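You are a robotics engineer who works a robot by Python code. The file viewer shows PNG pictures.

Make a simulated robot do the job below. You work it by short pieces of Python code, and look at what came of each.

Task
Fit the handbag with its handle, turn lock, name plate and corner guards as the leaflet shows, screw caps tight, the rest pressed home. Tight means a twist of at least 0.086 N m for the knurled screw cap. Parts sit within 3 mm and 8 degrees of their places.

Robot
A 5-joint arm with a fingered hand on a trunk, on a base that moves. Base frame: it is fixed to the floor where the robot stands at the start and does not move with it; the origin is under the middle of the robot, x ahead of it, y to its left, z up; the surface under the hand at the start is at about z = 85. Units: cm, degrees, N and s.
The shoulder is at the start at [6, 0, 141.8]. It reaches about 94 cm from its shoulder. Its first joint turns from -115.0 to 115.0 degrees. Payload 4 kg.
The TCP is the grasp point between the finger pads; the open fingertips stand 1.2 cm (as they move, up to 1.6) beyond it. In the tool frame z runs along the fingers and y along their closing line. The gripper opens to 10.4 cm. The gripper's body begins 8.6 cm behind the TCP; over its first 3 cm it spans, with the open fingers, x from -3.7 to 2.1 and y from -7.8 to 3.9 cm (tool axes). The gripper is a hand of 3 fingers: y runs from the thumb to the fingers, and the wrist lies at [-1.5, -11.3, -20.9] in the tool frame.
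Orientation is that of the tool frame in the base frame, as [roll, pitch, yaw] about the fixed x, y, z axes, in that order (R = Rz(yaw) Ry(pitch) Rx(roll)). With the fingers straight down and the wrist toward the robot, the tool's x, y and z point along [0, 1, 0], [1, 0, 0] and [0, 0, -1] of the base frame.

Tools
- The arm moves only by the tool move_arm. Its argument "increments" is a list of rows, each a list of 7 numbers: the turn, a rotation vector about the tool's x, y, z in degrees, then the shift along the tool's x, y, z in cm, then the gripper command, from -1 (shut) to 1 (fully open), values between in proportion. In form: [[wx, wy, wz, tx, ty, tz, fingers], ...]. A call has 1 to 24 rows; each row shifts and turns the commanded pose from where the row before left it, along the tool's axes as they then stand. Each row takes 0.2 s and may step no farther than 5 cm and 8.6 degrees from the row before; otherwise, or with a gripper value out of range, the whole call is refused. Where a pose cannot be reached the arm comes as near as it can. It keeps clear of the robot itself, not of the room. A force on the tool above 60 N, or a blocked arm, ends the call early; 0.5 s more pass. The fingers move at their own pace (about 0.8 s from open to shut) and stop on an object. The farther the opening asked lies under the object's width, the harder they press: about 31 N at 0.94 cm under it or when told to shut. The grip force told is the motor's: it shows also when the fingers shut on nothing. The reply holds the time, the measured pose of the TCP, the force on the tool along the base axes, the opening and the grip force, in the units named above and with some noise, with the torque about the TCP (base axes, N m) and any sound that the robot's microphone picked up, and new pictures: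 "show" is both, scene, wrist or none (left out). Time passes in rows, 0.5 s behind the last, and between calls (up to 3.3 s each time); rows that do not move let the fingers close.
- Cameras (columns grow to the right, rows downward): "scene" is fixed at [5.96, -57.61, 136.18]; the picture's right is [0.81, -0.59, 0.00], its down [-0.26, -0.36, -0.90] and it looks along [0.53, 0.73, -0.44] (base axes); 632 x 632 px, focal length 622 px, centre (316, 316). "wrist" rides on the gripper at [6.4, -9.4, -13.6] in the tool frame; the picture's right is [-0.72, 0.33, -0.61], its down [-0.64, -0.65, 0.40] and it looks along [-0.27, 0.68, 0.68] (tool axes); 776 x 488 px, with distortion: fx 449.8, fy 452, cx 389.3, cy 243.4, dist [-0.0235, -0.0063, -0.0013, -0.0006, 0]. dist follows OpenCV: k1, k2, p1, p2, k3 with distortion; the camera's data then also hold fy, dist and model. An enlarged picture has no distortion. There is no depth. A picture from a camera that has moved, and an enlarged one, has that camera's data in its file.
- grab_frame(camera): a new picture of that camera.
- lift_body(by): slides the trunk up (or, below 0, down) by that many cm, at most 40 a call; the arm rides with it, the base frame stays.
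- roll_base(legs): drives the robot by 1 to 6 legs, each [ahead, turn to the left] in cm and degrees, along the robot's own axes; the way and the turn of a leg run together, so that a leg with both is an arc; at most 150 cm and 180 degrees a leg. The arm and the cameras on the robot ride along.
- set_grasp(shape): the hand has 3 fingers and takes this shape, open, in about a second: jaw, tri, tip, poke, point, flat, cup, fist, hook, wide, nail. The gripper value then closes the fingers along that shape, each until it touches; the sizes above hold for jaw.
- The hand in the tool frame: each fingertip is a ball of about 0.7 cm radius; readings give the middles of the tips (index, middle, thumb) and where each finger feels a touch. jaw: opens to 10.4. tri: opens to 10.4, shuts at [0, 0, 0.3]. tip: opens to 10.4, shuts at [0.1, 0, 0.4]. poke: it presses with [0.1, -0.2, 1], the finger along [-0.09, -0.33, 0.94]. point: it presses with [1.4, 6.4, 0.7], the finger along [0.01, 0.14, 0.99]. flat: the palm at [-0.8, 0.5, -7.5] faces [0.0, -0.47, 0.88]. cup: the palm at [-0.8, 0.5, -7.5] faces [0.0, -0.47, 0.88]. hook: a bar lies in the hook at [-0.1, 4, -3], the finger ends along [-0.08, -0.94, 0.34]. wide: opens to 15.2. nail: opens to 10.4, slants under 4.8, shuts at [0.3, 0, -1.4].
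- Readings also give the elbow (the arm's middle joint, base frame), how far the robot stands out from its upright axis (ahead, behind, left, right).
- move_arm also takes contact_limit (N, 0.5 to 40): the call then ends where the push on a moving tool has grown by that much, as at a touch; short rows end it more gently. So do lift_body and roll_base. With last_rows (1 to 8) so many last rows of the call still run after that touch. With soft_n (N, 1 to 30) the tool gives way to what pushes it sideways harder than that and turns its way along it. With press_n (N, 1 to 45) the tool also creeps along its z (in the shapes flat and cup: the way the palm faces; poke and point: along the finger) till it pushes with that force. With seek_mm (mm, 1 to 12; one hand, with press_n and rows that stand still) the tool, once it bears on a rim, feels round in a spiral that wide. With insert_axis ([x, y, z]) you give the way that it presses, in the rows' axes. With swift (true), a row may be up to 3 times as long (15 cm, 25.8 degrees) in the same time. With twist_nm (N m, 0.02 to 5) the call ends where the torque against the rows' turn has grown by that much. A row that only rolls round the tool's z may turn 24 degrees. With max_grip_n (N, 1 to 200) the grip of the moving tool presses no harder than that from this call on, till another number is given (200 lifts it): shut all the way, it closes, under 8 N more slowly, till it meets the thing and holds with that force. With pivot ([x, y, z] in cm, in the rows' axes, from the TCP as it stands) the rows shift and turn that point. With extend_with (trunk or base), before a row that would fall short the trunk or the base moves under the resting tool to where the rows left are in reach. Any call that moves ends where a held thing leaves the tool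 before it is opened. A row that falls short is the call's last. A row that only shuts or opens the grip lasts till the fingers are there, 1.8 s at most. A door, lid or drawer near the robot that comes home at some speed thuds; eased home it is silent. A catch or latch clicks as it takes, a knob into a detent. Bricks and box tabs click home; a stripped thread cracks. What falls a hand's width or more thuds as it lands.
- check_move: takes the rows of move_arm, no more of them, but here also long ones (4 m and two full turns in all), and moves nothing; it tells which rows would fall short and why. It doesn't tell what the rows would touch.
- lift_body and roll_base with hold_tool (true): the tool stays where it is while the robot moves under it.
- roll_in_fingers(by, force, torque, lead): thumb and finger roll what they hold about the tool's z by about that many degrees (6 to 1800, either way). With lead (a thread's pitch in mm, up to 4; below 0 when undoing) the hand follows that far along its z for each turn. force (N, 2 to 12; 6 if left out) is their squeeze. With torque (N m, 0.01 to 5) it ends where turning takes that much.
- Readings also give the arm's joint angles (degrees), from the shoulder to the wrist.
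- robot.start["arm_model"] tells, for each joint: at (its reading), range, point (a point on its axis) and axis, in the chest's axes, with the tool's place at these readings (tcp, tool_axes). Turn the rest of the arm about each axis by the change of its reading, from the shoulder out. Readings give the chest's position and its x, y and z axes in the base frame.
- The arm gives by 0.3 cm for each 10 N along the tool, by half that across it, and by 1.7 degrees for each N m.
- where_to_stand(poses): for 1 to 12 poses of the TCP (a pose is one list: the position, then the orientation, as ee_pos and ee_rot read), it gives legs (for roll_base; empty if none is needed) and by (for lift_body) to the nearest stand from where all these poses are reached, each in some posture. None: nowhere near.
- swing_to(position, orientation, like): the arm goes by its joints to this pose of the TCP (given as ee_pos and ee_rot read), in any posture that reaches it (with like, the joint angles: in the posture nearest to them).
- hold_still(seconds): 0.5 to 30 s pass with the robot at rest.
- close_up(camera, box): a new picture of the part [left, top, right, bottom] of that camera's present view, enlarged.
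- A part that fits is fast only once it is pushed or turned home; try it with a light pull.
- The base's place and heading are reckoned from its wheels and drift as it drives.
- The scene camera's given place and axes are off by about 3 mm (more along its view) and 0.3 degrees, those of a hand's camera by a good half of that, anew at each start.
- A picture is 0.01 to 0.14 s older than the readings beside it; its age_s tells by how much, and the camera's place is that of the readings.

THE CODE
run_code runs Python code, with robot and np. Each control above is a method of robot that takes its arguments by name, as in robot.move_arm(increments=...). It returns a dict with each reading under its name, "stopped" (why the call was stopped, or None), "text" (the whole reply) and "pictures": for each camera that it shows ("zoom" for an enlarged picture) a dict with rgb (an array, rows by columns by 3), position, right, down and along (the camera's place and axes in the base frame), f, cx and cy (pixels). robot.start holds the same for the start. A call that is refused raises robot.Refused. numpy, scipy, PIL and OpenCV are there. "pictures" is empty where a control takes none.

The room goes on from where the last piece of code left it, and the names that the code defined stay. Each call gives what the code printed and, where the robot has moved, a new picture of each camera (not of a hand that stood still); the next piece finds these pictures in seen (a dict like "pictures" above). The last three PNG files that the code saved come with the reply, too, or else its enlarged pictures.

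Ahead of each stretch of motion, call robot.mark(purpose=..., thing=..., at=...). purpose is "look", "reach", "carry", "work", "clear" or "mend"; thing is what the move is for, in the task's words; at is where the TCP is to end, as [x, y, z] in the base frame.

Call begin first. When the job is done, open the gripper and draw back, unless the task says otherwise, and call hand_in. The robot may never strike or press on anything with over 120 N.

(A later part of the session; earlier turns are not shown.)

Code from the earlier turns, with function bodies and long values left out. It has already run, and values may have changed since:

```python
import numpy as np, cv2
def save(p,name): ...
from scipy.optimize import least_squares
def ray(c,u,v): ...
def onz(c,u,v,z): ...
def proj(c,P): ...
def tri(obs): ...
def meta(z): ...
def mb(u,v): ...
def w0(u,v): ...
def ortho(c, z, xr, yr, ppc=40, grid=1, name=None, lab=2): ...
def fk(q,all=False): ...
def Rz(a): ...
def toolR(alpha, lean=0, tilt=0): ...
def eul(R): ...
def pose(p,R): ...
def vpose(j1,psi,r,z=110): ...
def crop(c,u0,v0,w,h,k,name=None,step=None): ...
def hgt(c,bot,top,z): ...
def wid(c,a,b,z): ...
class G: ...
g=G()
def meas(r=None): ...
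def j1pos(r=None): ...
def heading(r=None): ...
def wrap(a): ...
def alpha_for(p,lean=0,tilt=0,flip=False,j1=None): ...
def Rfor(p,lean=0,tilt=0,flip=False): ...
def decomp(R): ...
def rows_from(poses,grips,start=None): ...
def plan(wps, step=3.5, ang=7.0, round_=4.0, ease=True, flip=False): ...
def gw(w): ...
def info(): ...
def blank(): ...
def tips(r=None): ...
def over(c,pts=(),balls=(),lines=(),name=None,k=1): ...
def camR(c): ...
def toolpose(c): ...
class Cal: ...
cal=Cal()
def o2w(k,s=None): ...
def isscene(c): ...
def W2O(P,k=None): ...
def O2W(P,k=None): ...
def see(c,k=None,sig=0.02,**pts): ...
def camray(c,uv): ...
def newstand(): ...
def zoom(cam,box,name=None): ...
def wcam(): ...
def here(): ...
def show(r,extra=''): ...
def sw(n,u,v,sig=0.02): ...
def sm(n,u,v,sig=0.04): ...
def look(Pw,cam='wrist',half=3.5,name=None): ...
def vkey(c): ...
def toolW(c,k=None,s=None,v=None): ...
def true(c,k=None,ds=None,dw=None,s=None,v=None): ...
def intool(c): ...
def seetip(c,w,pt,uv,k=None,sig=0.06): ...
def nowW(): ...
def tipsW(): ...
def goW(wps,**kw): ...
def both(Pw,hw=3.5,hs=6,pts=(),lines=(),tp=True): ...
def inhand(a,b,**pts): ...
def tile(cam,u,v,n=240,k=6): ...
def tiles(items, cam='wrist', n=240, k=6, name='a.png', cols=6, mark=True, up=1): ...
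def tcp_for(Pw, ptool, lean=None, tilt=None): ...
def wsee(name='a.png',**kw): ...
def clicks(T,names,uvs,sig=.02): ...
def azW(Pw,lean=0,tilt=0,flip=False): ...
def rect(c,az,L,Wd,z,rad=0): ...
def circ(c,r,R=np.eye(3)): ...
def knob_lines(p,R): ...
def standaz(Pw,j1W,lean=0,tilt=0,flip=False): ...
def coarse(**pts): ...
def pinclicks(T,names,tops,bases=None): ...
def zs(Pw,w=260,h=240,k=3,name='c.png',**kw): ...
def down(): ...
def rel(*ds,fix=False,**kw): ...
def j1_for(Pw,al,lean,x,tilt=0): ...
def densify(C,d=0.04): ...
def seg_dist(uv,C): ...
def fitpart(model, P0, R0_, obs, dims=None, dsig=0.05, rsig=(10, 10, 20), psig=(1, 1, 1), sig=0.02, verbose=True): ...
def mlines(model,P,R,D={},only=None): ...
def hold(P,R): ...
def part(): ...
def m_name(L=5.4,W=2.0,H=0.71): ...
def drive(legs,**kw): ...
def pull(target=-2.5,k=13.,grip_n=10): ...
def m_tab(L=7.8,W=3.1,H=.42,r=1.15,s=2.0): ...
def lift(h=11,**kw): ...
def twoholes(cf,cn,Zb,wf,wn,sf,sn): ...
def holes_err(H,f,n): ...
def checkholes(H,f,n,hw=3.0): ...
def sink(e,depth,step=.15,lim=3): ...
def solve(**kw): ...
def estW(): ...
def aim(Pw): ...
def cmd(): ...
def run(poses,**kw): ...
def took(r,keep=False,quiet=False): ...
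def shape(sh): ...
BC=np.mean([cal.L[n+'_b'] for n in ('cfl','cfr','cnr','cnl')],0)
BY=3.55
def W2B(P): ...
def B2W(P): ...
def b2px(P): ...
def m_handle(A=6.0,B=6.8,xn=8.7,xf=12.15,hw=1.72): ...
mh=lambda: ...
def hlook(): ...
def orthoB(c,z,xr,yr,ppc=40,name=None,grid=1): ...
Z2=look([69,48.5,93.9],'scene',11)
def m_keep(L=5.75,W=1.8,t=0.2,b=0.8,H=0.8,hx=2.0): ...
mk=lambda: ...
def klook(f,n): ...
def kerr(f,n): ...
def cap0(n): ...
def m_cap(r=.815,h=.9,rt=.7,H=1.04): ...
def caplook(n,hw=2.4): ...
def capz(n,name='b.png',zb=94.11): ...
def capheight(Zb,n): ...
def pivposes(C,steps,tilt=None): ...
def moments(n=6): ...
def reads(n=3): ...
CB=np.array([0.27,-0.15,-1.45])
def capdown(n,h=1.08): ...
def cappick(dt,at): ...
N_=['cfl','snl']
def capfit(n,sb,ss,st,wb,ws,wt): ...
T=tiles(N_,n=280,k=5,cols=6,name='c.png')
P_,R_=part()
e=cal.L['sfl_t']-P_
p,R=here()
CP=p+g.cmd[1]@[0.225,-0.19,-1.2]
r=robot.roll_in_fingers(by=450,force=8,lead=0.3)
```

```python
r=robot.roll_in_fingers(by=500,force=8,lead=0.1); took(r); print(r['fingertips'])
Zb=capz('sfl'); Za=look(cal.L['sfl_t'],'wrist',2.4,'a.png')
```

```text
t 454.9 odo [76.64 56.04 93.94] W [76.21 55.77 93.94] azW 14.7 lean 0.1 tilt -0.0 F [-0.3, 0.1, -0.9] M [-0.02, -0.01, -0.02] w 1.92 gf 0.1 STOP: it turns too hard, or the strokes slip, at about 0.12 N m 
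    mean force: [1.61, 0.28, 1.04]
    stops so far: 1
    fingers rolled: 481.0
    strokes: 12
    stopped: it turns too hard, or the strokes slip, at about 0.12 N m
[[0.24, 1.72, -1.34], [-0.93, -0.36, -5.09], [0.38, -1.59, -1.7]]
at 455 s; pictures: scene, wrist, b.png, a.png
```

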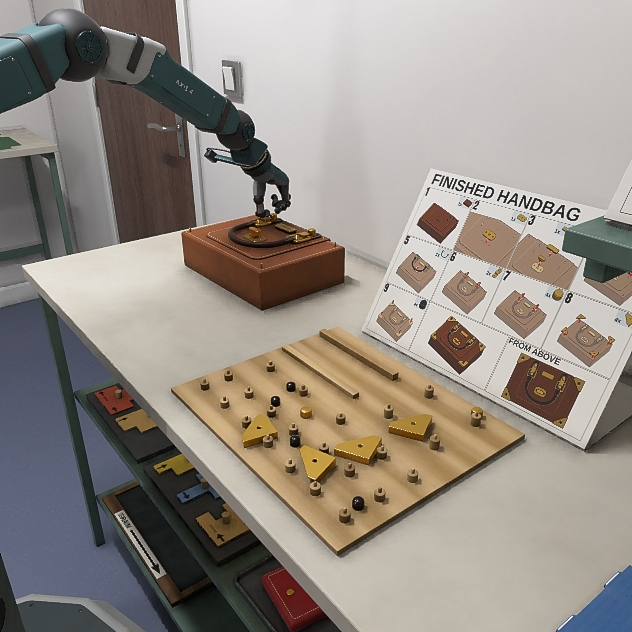

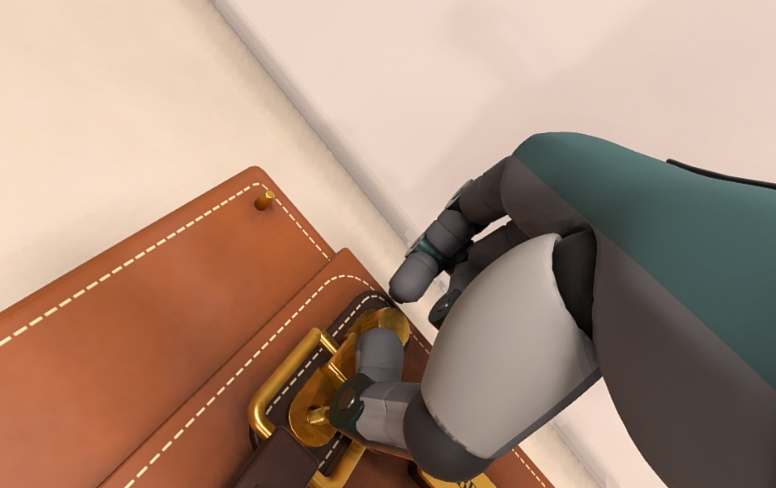

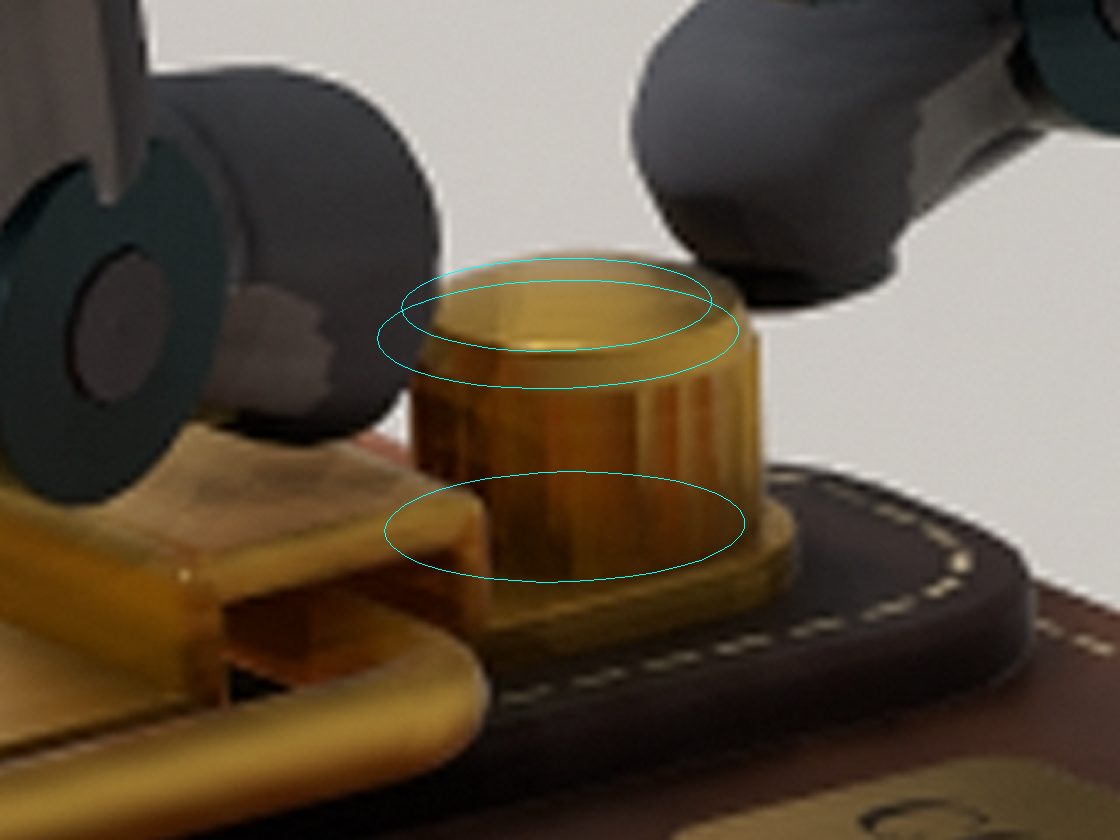

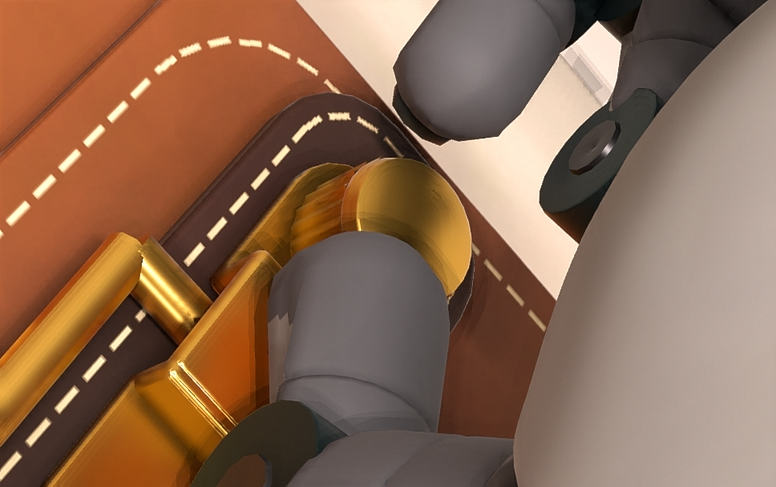

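```python
BAGN=[k for k in cal.L if k[-2:] in ('_b','_t') and not k.startswith('rail')]
def patchshift(A,B,uv,h=16,s=10):
    u,v=np.round(uv).astype(int); ga=cv2.cvtColor(np.asarray(A['rgb']).astype(np.uint8),cv2.COLOR_RGB2LAB).astype(np.float32); gb=cv2.cvtColor(np.asarray(B['rgb']).astype(np.uint8),cv2.COLOR_RGB2LAB).astype(np.float32)
    if min(u,v)<h+s or u+h+s>ga.shape[1] or v+h+s>ga.shape[0]: return None,0
    k=4; t=cv2.resize(ga[v-h:v+h,u-h:u+h],None,fx=k,fy=k,interpolation=cv2.INTER_CUBIC); w=cv2.resize(gb[v-h-s:v+h+s,u-h-s:u+h+s],None,fx=k,fy=k,interpolation=cv2.INTER_CUBIC)
    m=cv2.matchTemplate(w,t,cv2.TM_CCOEFF_NORMED); j,i=np.unravel_index(np.argmax(m),m.shape); return np.array([i/k-s,j/k-s]),m.max()
def sameview(Z):
    f0=622.; k=Z['f']/f0; l=316-Z['cx']/k; t=316-Z['cy']/k; return zoom('scene',[l,t,l+632/k,t+632/k])
def bagshift(refs):
    rows=[]
    for Z,pts in refs:
        Zn=sameview(Z); c=true(Z)
        for P in pts:
            d,q=patchshift(Z,Zn,proj(c,P))
            if d is not None and q>.85: rows.append((c,np.array(P),d+(proj(c,P)-proj(true(Zn),P))*0,q))
    def f(x): return np.concatenate([(proj(c,BC+Rz(x[2])@(P-BC)+[x[0],x[1],0])-proj(c,P)-d)*np.dot(P-c['position'],c['along'])/c['f'] for c,P,d,q in rows])
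    s=least_squares(f,np.zeros(3),loss='soft_l1',f_scale=.02); print('bag shift',s.x,'n',len(rows),'rms %.3f'%np.sqrt(np.mean(s.fun**2)),[np.round(r[2],2).tolist() for r in rows]); return s.x
def bagmove(x):
    global BC,BY
    for n in BAGN: cal.L[n]=BC+Rz(x[2])@(cal.L[n]-BC)+[x[0],x[1],0]
    BC=BC+[x[0],x[1],0]; BY+=x[2]; cal.obs=[o for o in cal.obs if not (o[1] in BAGN and o[0]['k']==cal.k)]
feat=[cal.L['cnr_t']-[0,0,.3],B2W([-7.6,-9.3,93.5]),B2W([-1.2,-1.5,95.0]),B2W([6.6,-2.2,94.2]),B2W([-1.2,-2.2,93.8]),B2W([-9.8,-14.3,93.2]),B2W([-7.6,9.3,93.5])]
x=bagshift([(Z2,feat)])
Zn=sameview(Z2); over(true(Zn),pts=feat,name='a.png')
```

```text
bag shift [ 0.001 -0.101 -0.22 ] n 3 rms 0.010 [[0.75, 1.0], [1.75, 1.25], [-0.75, 0.75]]
at 455 s; pictures: a.png
```

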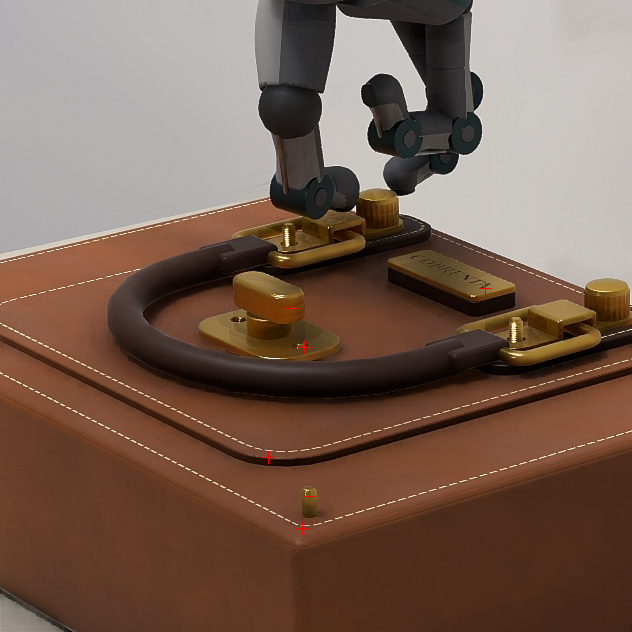

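```python
bagmove(x)
N_=['cfl','snl']; T=tiles(N_,n=280,k=5,cols=6,name='c.png')
```

```text
at 455 s; pictures: c.png
```

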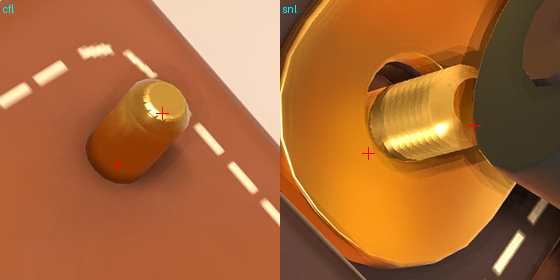

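```python
pinclicks(T,N_,[(166,99),(473,99)],[(116,157),None]); solve(only=cal.k)
def capcentre(n,z=95.13):
    p,R=nowW(); cw=cal.L[n+'_t']*[1,1,0]+[0,0,z]; print('cap axis in tool',R.T@(cw-p),'TCP',p)
    po,Ro=here(); g.cmd=(po,Rfor(po,g.lean,g.tilt)); A,_=o2w(cal.k); return po+A.T@(cw-p)
PV=np.array([0.27,-0.12,-1.2])
CP=capcentre('sfl')
r=run(pivposes(CP,[(0,0),(0,0),(0,0),(0,0)]),grip=[gw(1.9),gw(1.9),-1,-1],max_grip_n=20); print(r['fingertips'])
r=run(pivposes(CP,[(2,0),(4,0),(6,0),(8,0)]),grip=-1,max_grip_n=21); g.lean=8
m=reads(4)
Zb=capz('sfl'); Za=look(cal.L['sfl_t'],'wrist',2.4,'a.png')
```

```text
rms cm 0.040 worst [(('p_knob', 17, 'W'), [0.06, -0.04]), (('p3', 17, 'W'), [-0.06, -0.02]), (('p_far', 17, 'W'), [-0.05, 0.03])]
stand 17 [-0.355 -0.372  0.092] view [-0.15  -0.11   0.041  0.001 -0.     0.021]
cap axis in tool [-0.038 -0.032 -1.15 ] TCP [76.092 55.676 93.981]
t 456.5 odo [76.74 55.41 93.98] W [76.35 55.16 93.98] azW 14.5 lean -0.2 tilt -0.0 F [2.7, -0.2, 1.7] M [0.02, 0.03, -0.01] w 1.08 gf 5.0  
    mean force: [1.08, -0.15, 0.9]
    touch: [[0.22, 0.74, -0.9], -, [0.18, -0.78, -1.06]]
    stops so far: 1
[[0.42, 1.2, -1.33], [-0.87, -0.37, -4.95], [0.28, -1.45, -1.57]]
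t 457.8 odo [76.77 55.7  94.02] W [76.38 55.45 94.02] azW 3.4 lean 8.1 tilt -0.3 F [2.3, -2.4, 1.8] M [0.03, 0.01, 0.05] w 1.04 gf 14.0  
    touch: [[0.18, 0.76, -0.82], -, [0.14, -0.82, -0.84]]
    stops so far: 1
   Mz [0.06, 0.1, 0.08, 0.09] M [ 0.015 -0.005  0.082] F [ 1.545 -2.022  3.203] gf 20.6 tips [0.28, 1.26, -1.33] [0.12, -1.3, -1.61] touch [[0.16, 0.66, -0.69], None, [-0.12, -0.79, -0.97]]
at 460 s; pictures: scene, wrist, b.png, a.png
```

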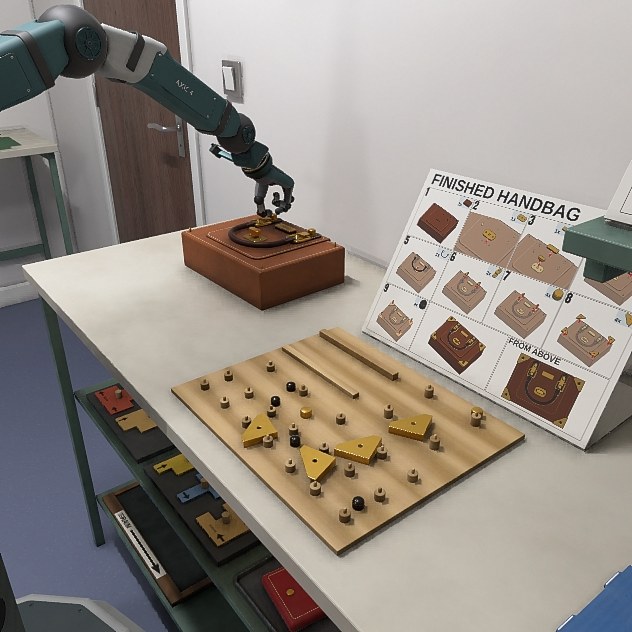

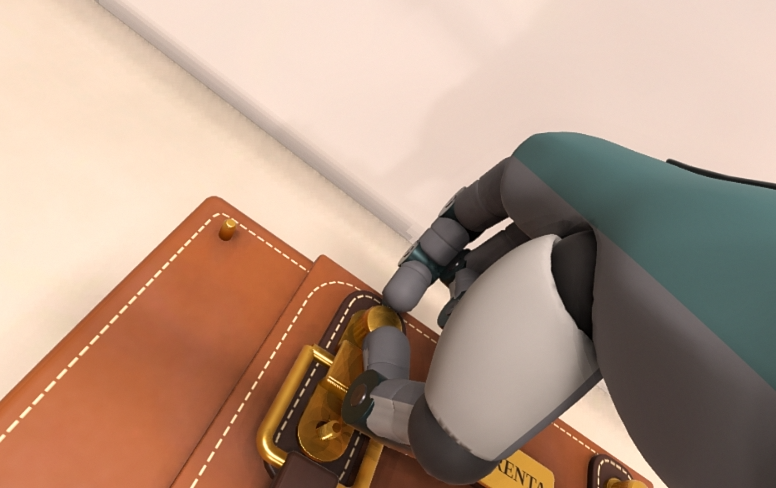

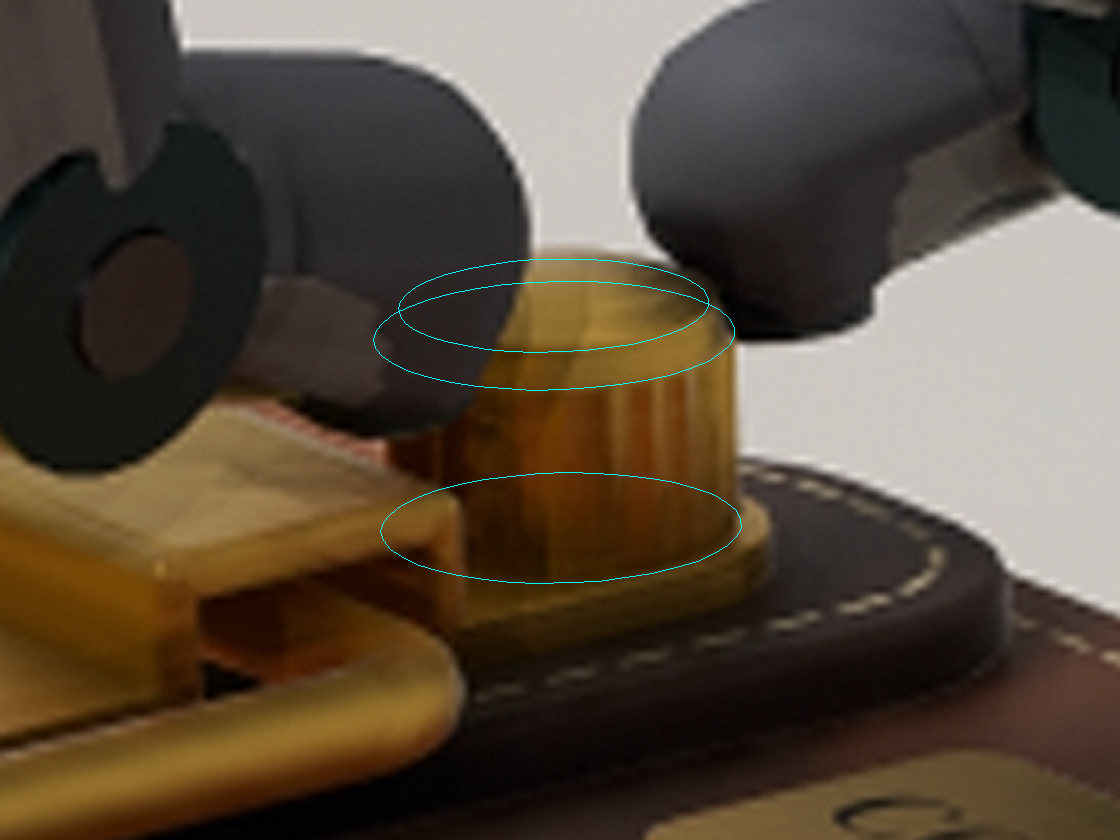

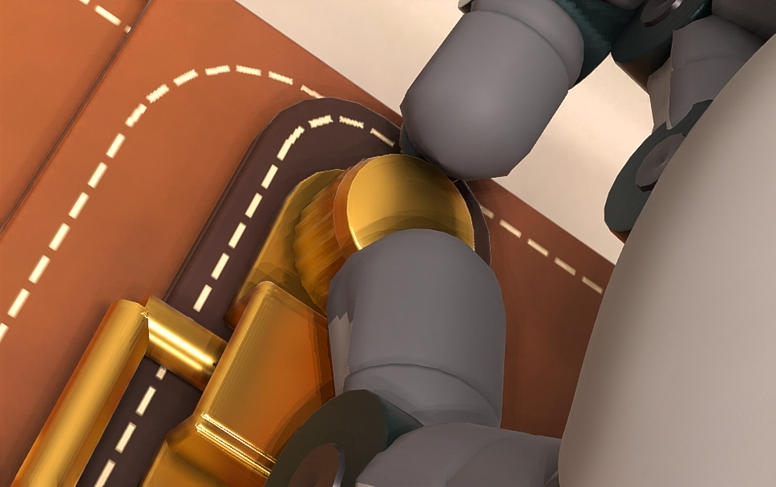

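```python
CP=CP+[0.04,-0.03,0]
r=run(pivposes(CP,[(10,0),(12,0),(13.5,0)]),grip=-1,max_grip_n=22); g.lean=13.5
m=reads(4)
Zb=capz('sfl'); Za=look(cal.L['sfl_t'],'wrist',2.4,'a.png')
```

```text
t 460.7 odo [76.81 55.95 94.02] W [76.41 55.7  94.02] azW -3.3 lean 13.5 tilt -0.3 F [1.3, -4.1, 2.8] M [0.0, -0.05, 0.15] w 0.98 gf 22.1  
    touch: [[0.13, 0.7, -0.73], -, [0.08, -0.84, -0.91]]
    stops so far: 1
   Mz [0.16, 0.13, 0.12, 0.14] M [ 0.035 -0.018  0.138] F [ 1.485 -4.147  2.883] gf 21.7 tips [0.39, 1.2, -1.31] [0.12, -1.3, -1.61] touch [[0.03, 0.7, -0.66], None, [0.24, -0.83, -0.84]]
at 463 s; pictures: scene, wrist, b.png, a.png
```

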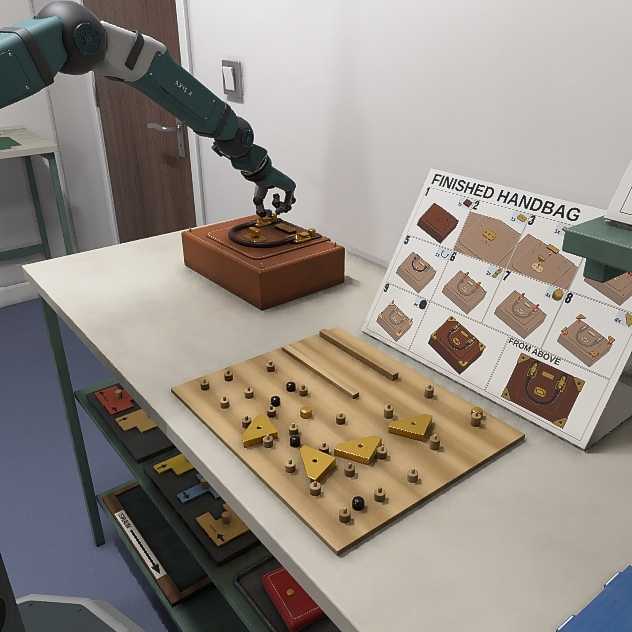

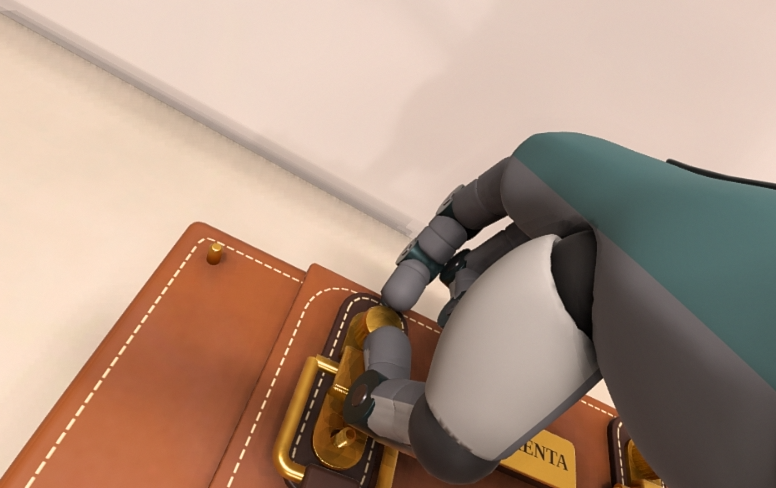

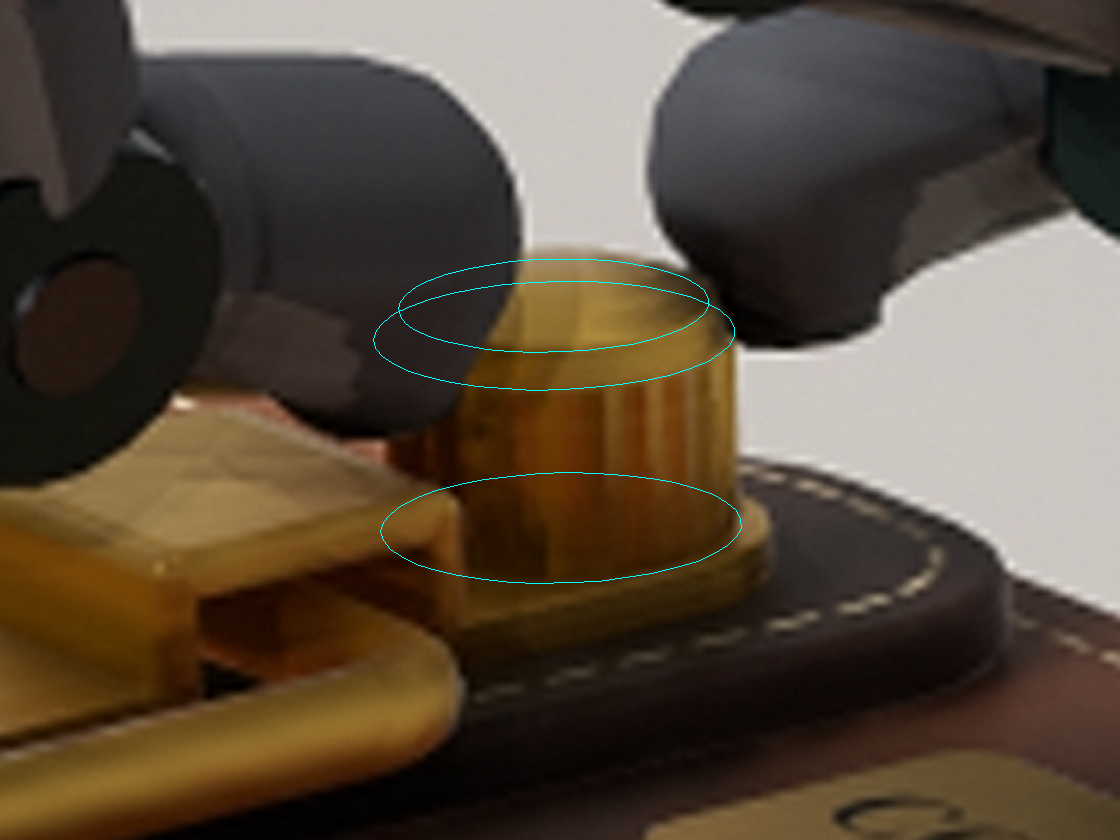

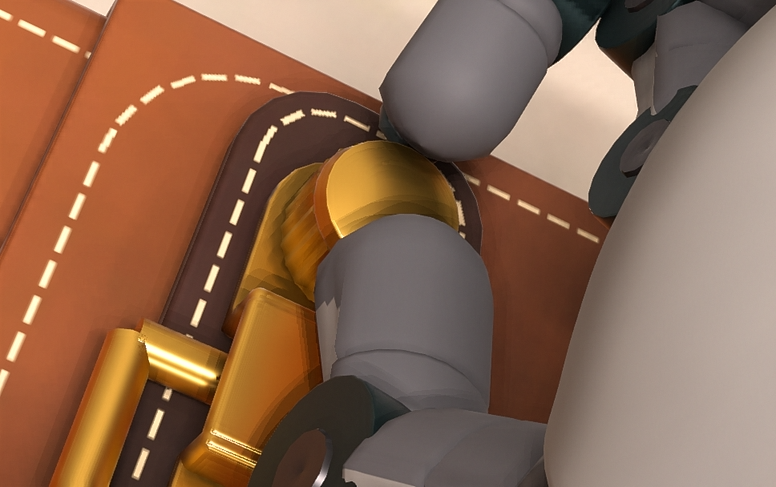

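```python
robot.mark(purpose='clear',thing='knurled screw cap',at=[76,55.5,97.5])
r=run(pivposes(CP,[(13.5,0),(13.5,0),(13.5,.3),(13,1.0)]),grip=gw(1.95),max_grip_n=6)
robot.mark(purpose='reach',thing='knurled screw cap',at=[64.6,-13.9,85.5])
g.lean=0; g.tilt=-3
p0=estW(); tgt=tcp_for(cap0('gcap3')+[0,0,3.6],CB); print(tgt,azW(tgt,0,-3))
r=goW([(p0+[-.3,-.5,2.6],11,0),([70,34,98],6,-1),([61,10,96.5],2,-2),tgt+[-1.5,2,2.5],tgt],grip=gw(1.95),step=4.0,round_=5)
a,b=both(cap0('gcap3')+[0,0,1.4],3.6,5,lines=mlines(m_cap,cap0('gcap3'),np.eye(3)))
N_=['pm','p_far','pn']; T=tiles(N_,n=280,k=4,cols=4,name='c.png')
BREF=[]
for P in ([62,36,93.5],[77,38,93.5],[59,60,93.5],[75,60,93.5]): BREF.append(look(P,'scene',6))
```

```text
t 465.1 odo [76.59 55.77 94.81] W [76.2  55.52 94.81] azW -3.0 lean 13.1 tilt -0.1 F [0.0, -0.5, 0.1] M [-0.01, 0.03, 0.04] w 1.92 gf 0.1  
    stops so far: 1
[ 64.676 -13.959  88.09 ] -39.923411424835166
t 469.7 odo [ 65.29 -13.61  88.13] W [ 65.01 -13.88  88.13] azW -39.8 lean -0.0 tilt -2.6 F [0.4, 0.5, -0.3] M [-0.05, 0.0, 0.01] w 1.92 gf 0.1  
    stops so far: 1
at 470 s; pictures: scene, wrist, a.png, b.png, c.png
```

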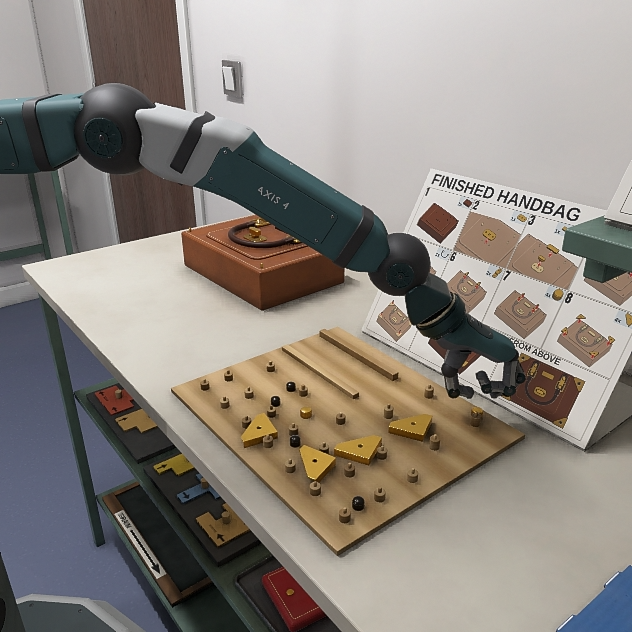

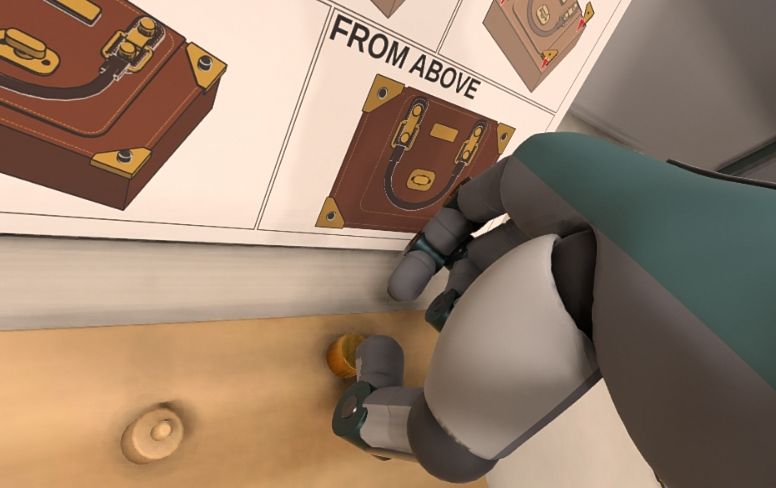

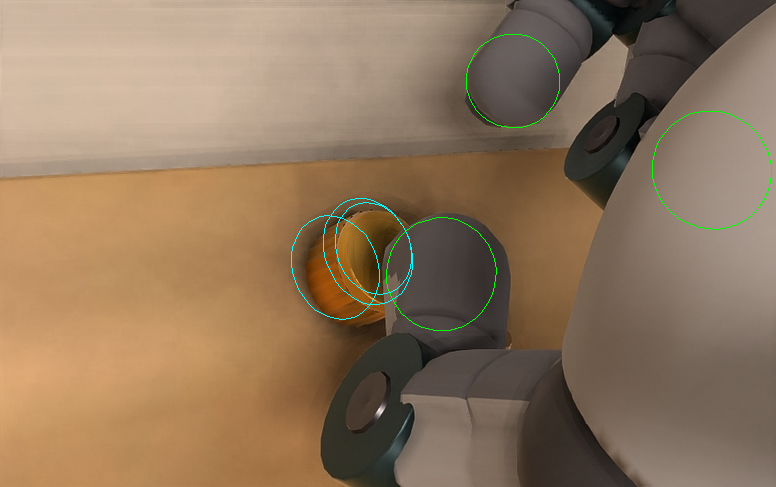

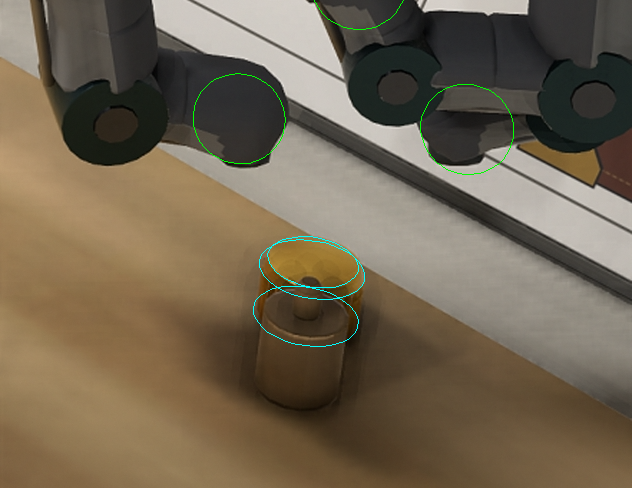

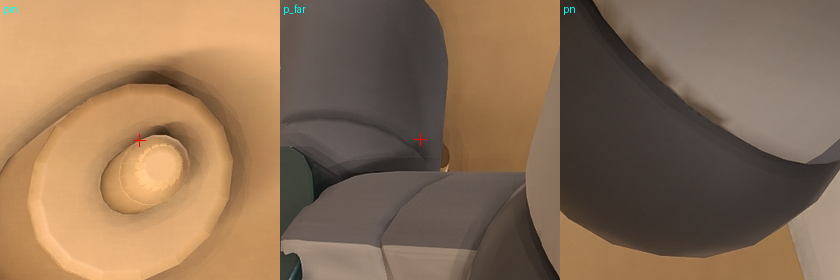

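```python
clicks(T,N_,[(160,165),None,None],sig=.03); see(a,sig=.04,gcap3=(385,259)); solve(only=cal.k)
a,b=capdown('gcap3')
```

```text
rms cm 0.038 worst [(('p_knob', 17, 'W'), [0.06, -0.04]), (('p3', 17, 'W'), [-0.06, -0.02]), (('p_far', 17, 'W'), [-0.05, 0.03])]
stand 17 [-0.348 -0.362  0.099] view [ 0.033  0.06  -0.032  0.    -0.001 -0.001]
[-0.382 -0.159 -2.528]
t 470.8 odo [ 64.99 -13.88  85.54] W [ 64.72 -14.14  85.54] azW -39.9 lean -0.2 tilt -2.9 F [0.4, -0.5, -1.1] M [0.01, 0.01, -0.06] w 1.92 gf 0.0  
    stops so far: 1
at 471 s; pictures: scene, wrist, a.png, b.png
```

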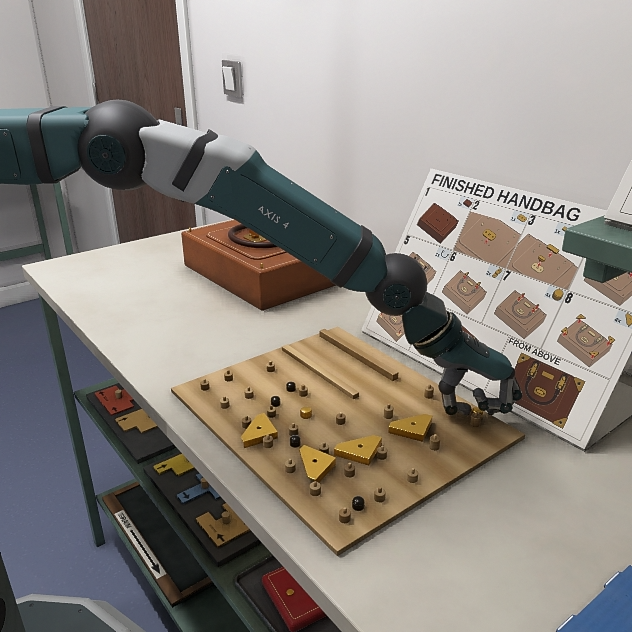

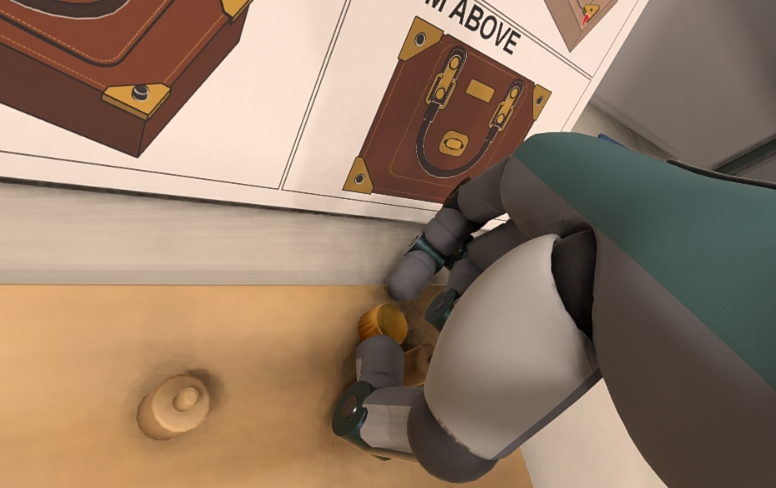

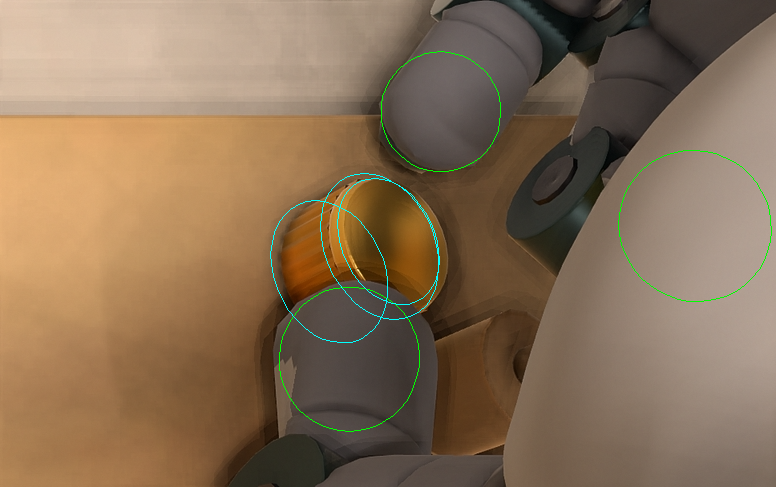

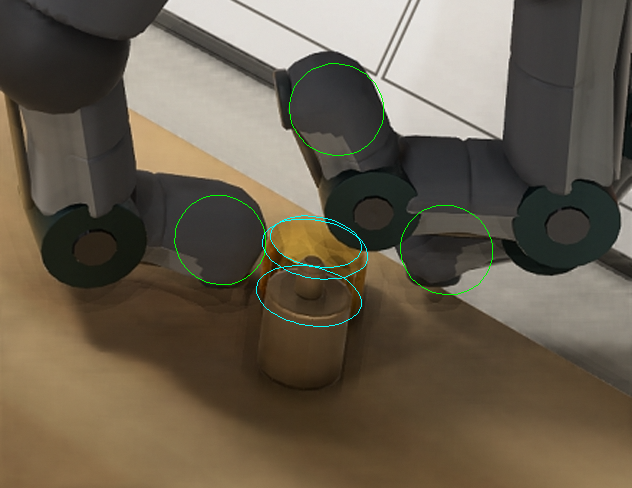

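```python
a,b=cappick([-.02,-.1,0.0],[72.2,55.2,93.9])
```

```text
t 472.2 odo [ 64.91 -13.8   85.49] W [ 64.64 -14.05  85.49] azW -39.8 lean -0.1 tilt -2.8 F [-0.2, -0.5, -0.2] M [-0.01, 0.03, -0.01] w 1.00 gf 6.5  
    mean force: [0.36, -0.15, -0.12]
    touch: [[0.29, 0.71, -1.34], -, [0.42, -0.84, -1.42]]
    stops so far: 1
t 473.2 odo [ 64.86 -13.91  86.97] W [ 64.59 -14.16  86.97] azW -40.0 lean -0.2 tilt -3.0 F [-1.0, 1.0, -0.3] M [-0.02, -0.06, -0.01] w 0.95 gf 6.0  
    touch: [[0.27, 0.65, -1.24], -, [0.31, -0.79, -1.31]]
    stops so far: 1
[[0.23, 1.14, -1.24], [-0.88, -0.13, -5.94], [0.12, -1.37, -1.53]]
in hand [ 0.283 -0.25  -0.501] part rpy now [  0.      0.    -39.983] tool az -40.0
at 473 s; pictures: scene, wrist, a.png, b.png
```

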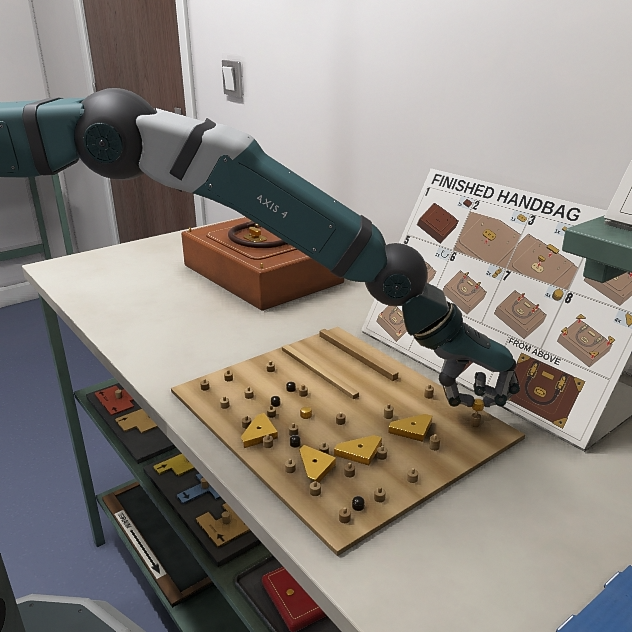

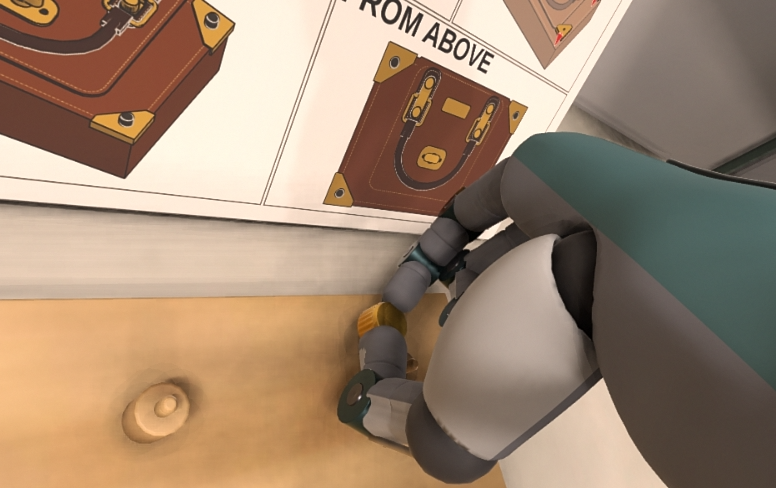

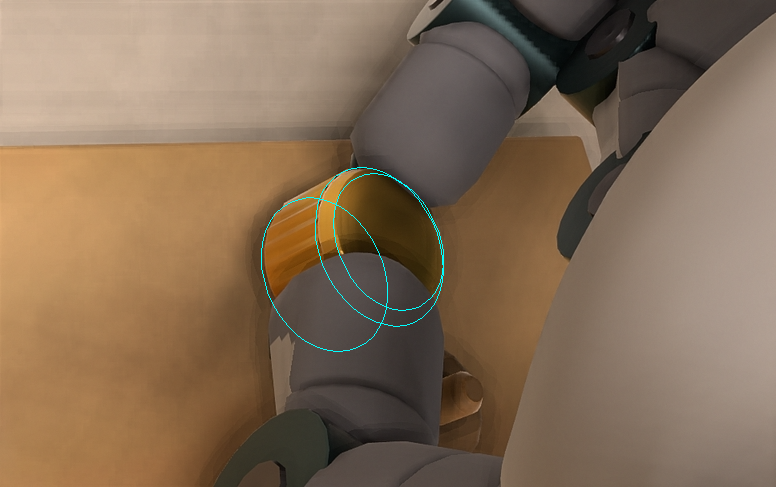

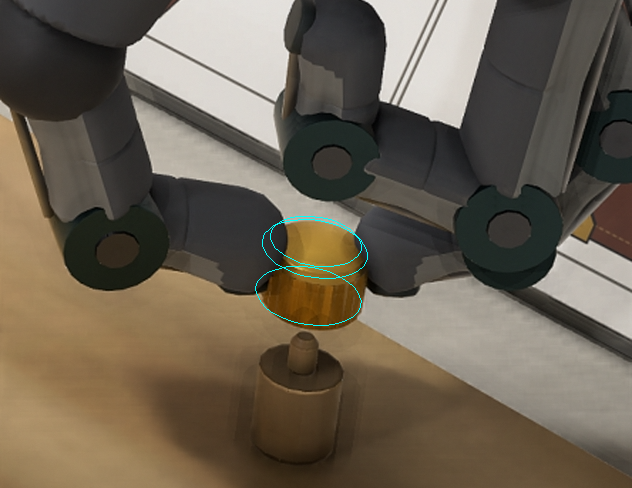

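```python
p0=estW(); tgt=tcp_for(cal.L['snl_t']+[0,0,.35],g.Pt); print(tgt,azW(tgt,0,-3))
r=goW([p0+[-1,1.5,4],[61,10,97],[68,38,98],tgt+[-.2,-.8,2.2],tgt],grip=-1,step=4.0,round_=5)
Za,Zb=caplook('snl')
N_=['cfl']; T=tiles(N_+[B2W([8.29,6.81,95.15])],n=300,k=4,cols=6,name='c.png')
```

```text
[72.43  55.195 94.724] 15.210172665712122
t 478.1 odo [72.62 55.4  94.9 ] W [72.23 55.17 94.9 ] azW 15.5 lean -0.3 tilt -3.1 F [-0.3, 0.0, -0.3] M [0.05, 0.0, -0.03] w 0.94 gf 6.3  
    touch: [[0.32, 0.65, -1.16], -, [0.28, -0.77, -1.32]]
    stops so far: 1
cap [71.966 55.379 95.313] [-0.179 -0.105 15.514]
at 478 s; pictures: scene, wrist, a.png, b.png, c.png
```

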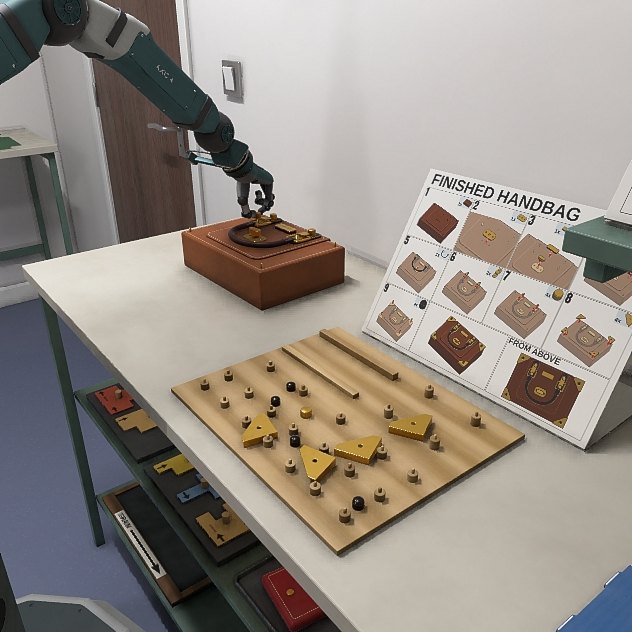

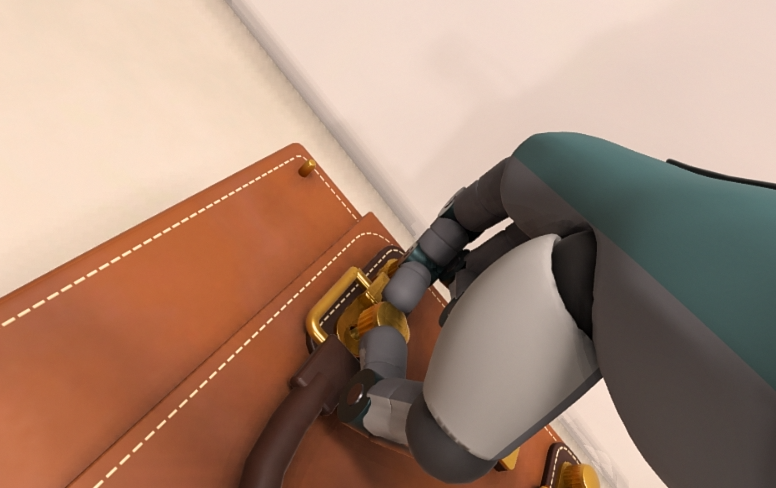

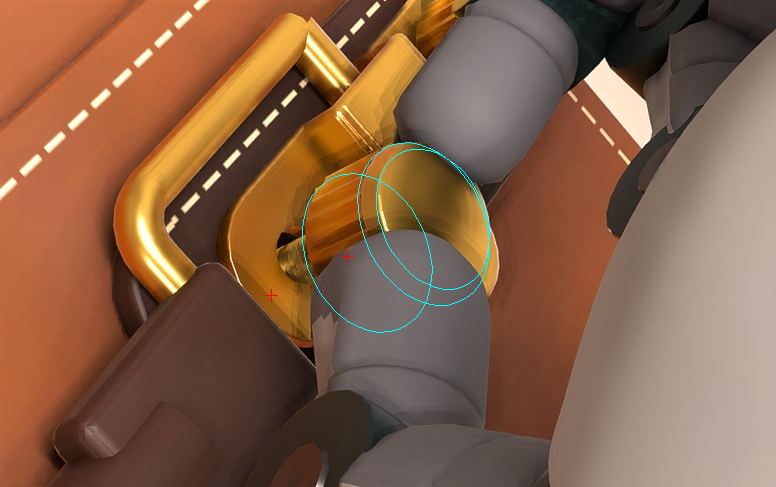

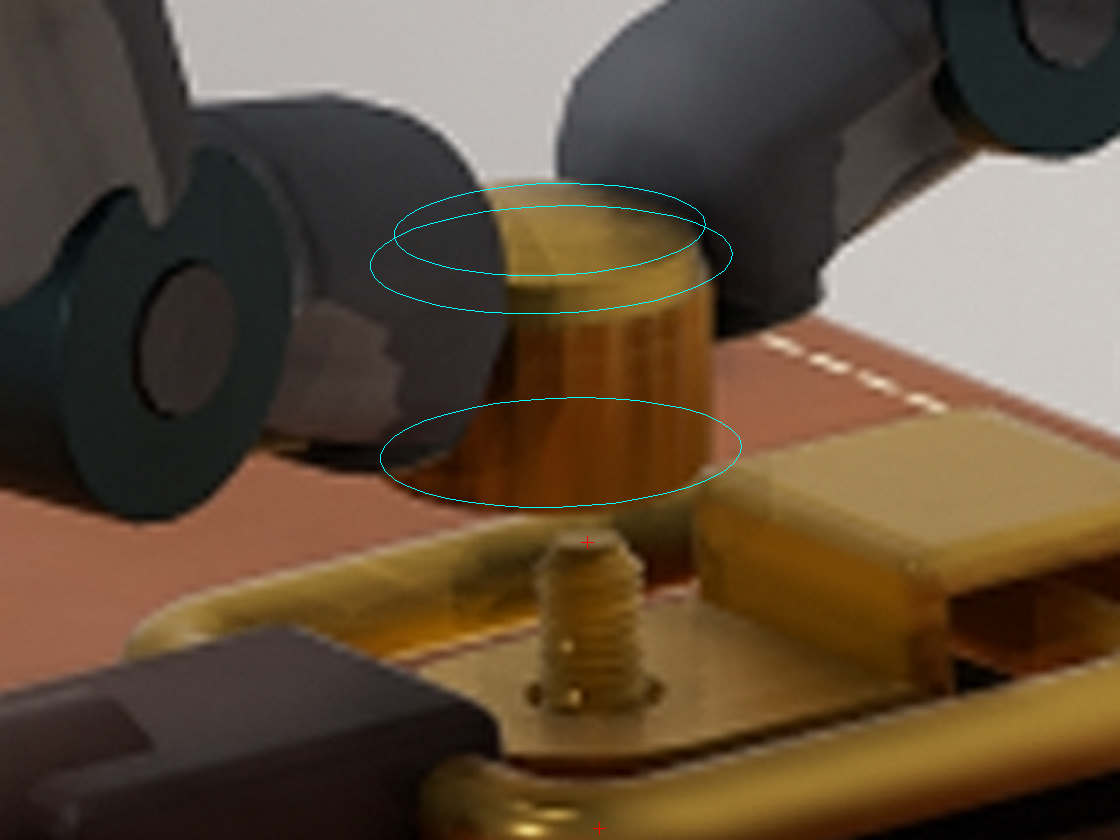

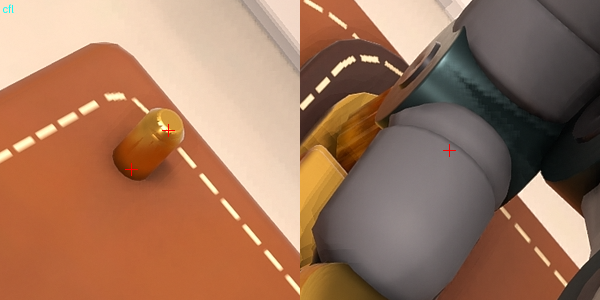

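```python
pinclicks(T[:1],N_,[(170,122)],[(133,163)]); solve(only=cal.k)
e=capfit('snl',[(540,514),(708,462),(400,482),(660,497)],[(570,325),(714,272),(520,324)],[(560,284),(540,180),(698,245)],[(303,225),(325,180)],[(361,195),(390,146)],[(378,200),(493,240),(484,280),(420,150)])
a=true(Za); over(a,pts=[cal.L['snl_t']*[1,1,0]+[0,0,94.11]],lines=[circ(cal.L['snl_t']*[1,1,0]+[0,0,94.11],.24)]+mlines(m_cap,*part()),name='a.png')
```

```text
rms cm 0.036 worst [(('p_knob', 17, 'W'), [0.06, -0.04]), (('p3', 17, 'W'), [-0.06, -0.02]), (('cfl_b', 17, 'W'), [0.03, -0.04])]
stand 17 [-0.357 -0.384  0.105] view [-0.025 -0.06  -0.052 -0.004  0.002 -0.001]
fit P [71.867 55.323 95.355] rpy [ 1.875 -2.046 15.492] {} rms 0.025 max 0.055 sd [0.034 0.016 0.01  1.045 1.275 0.1  ]
in hand [ 0.306 -0.224 -0.525] part rpy now [ 1.875 -2.046 15.492] tool az 15.5
[ 0.223  0.073 -0.493]
at 478 s; pictures: b.png, a.png
```

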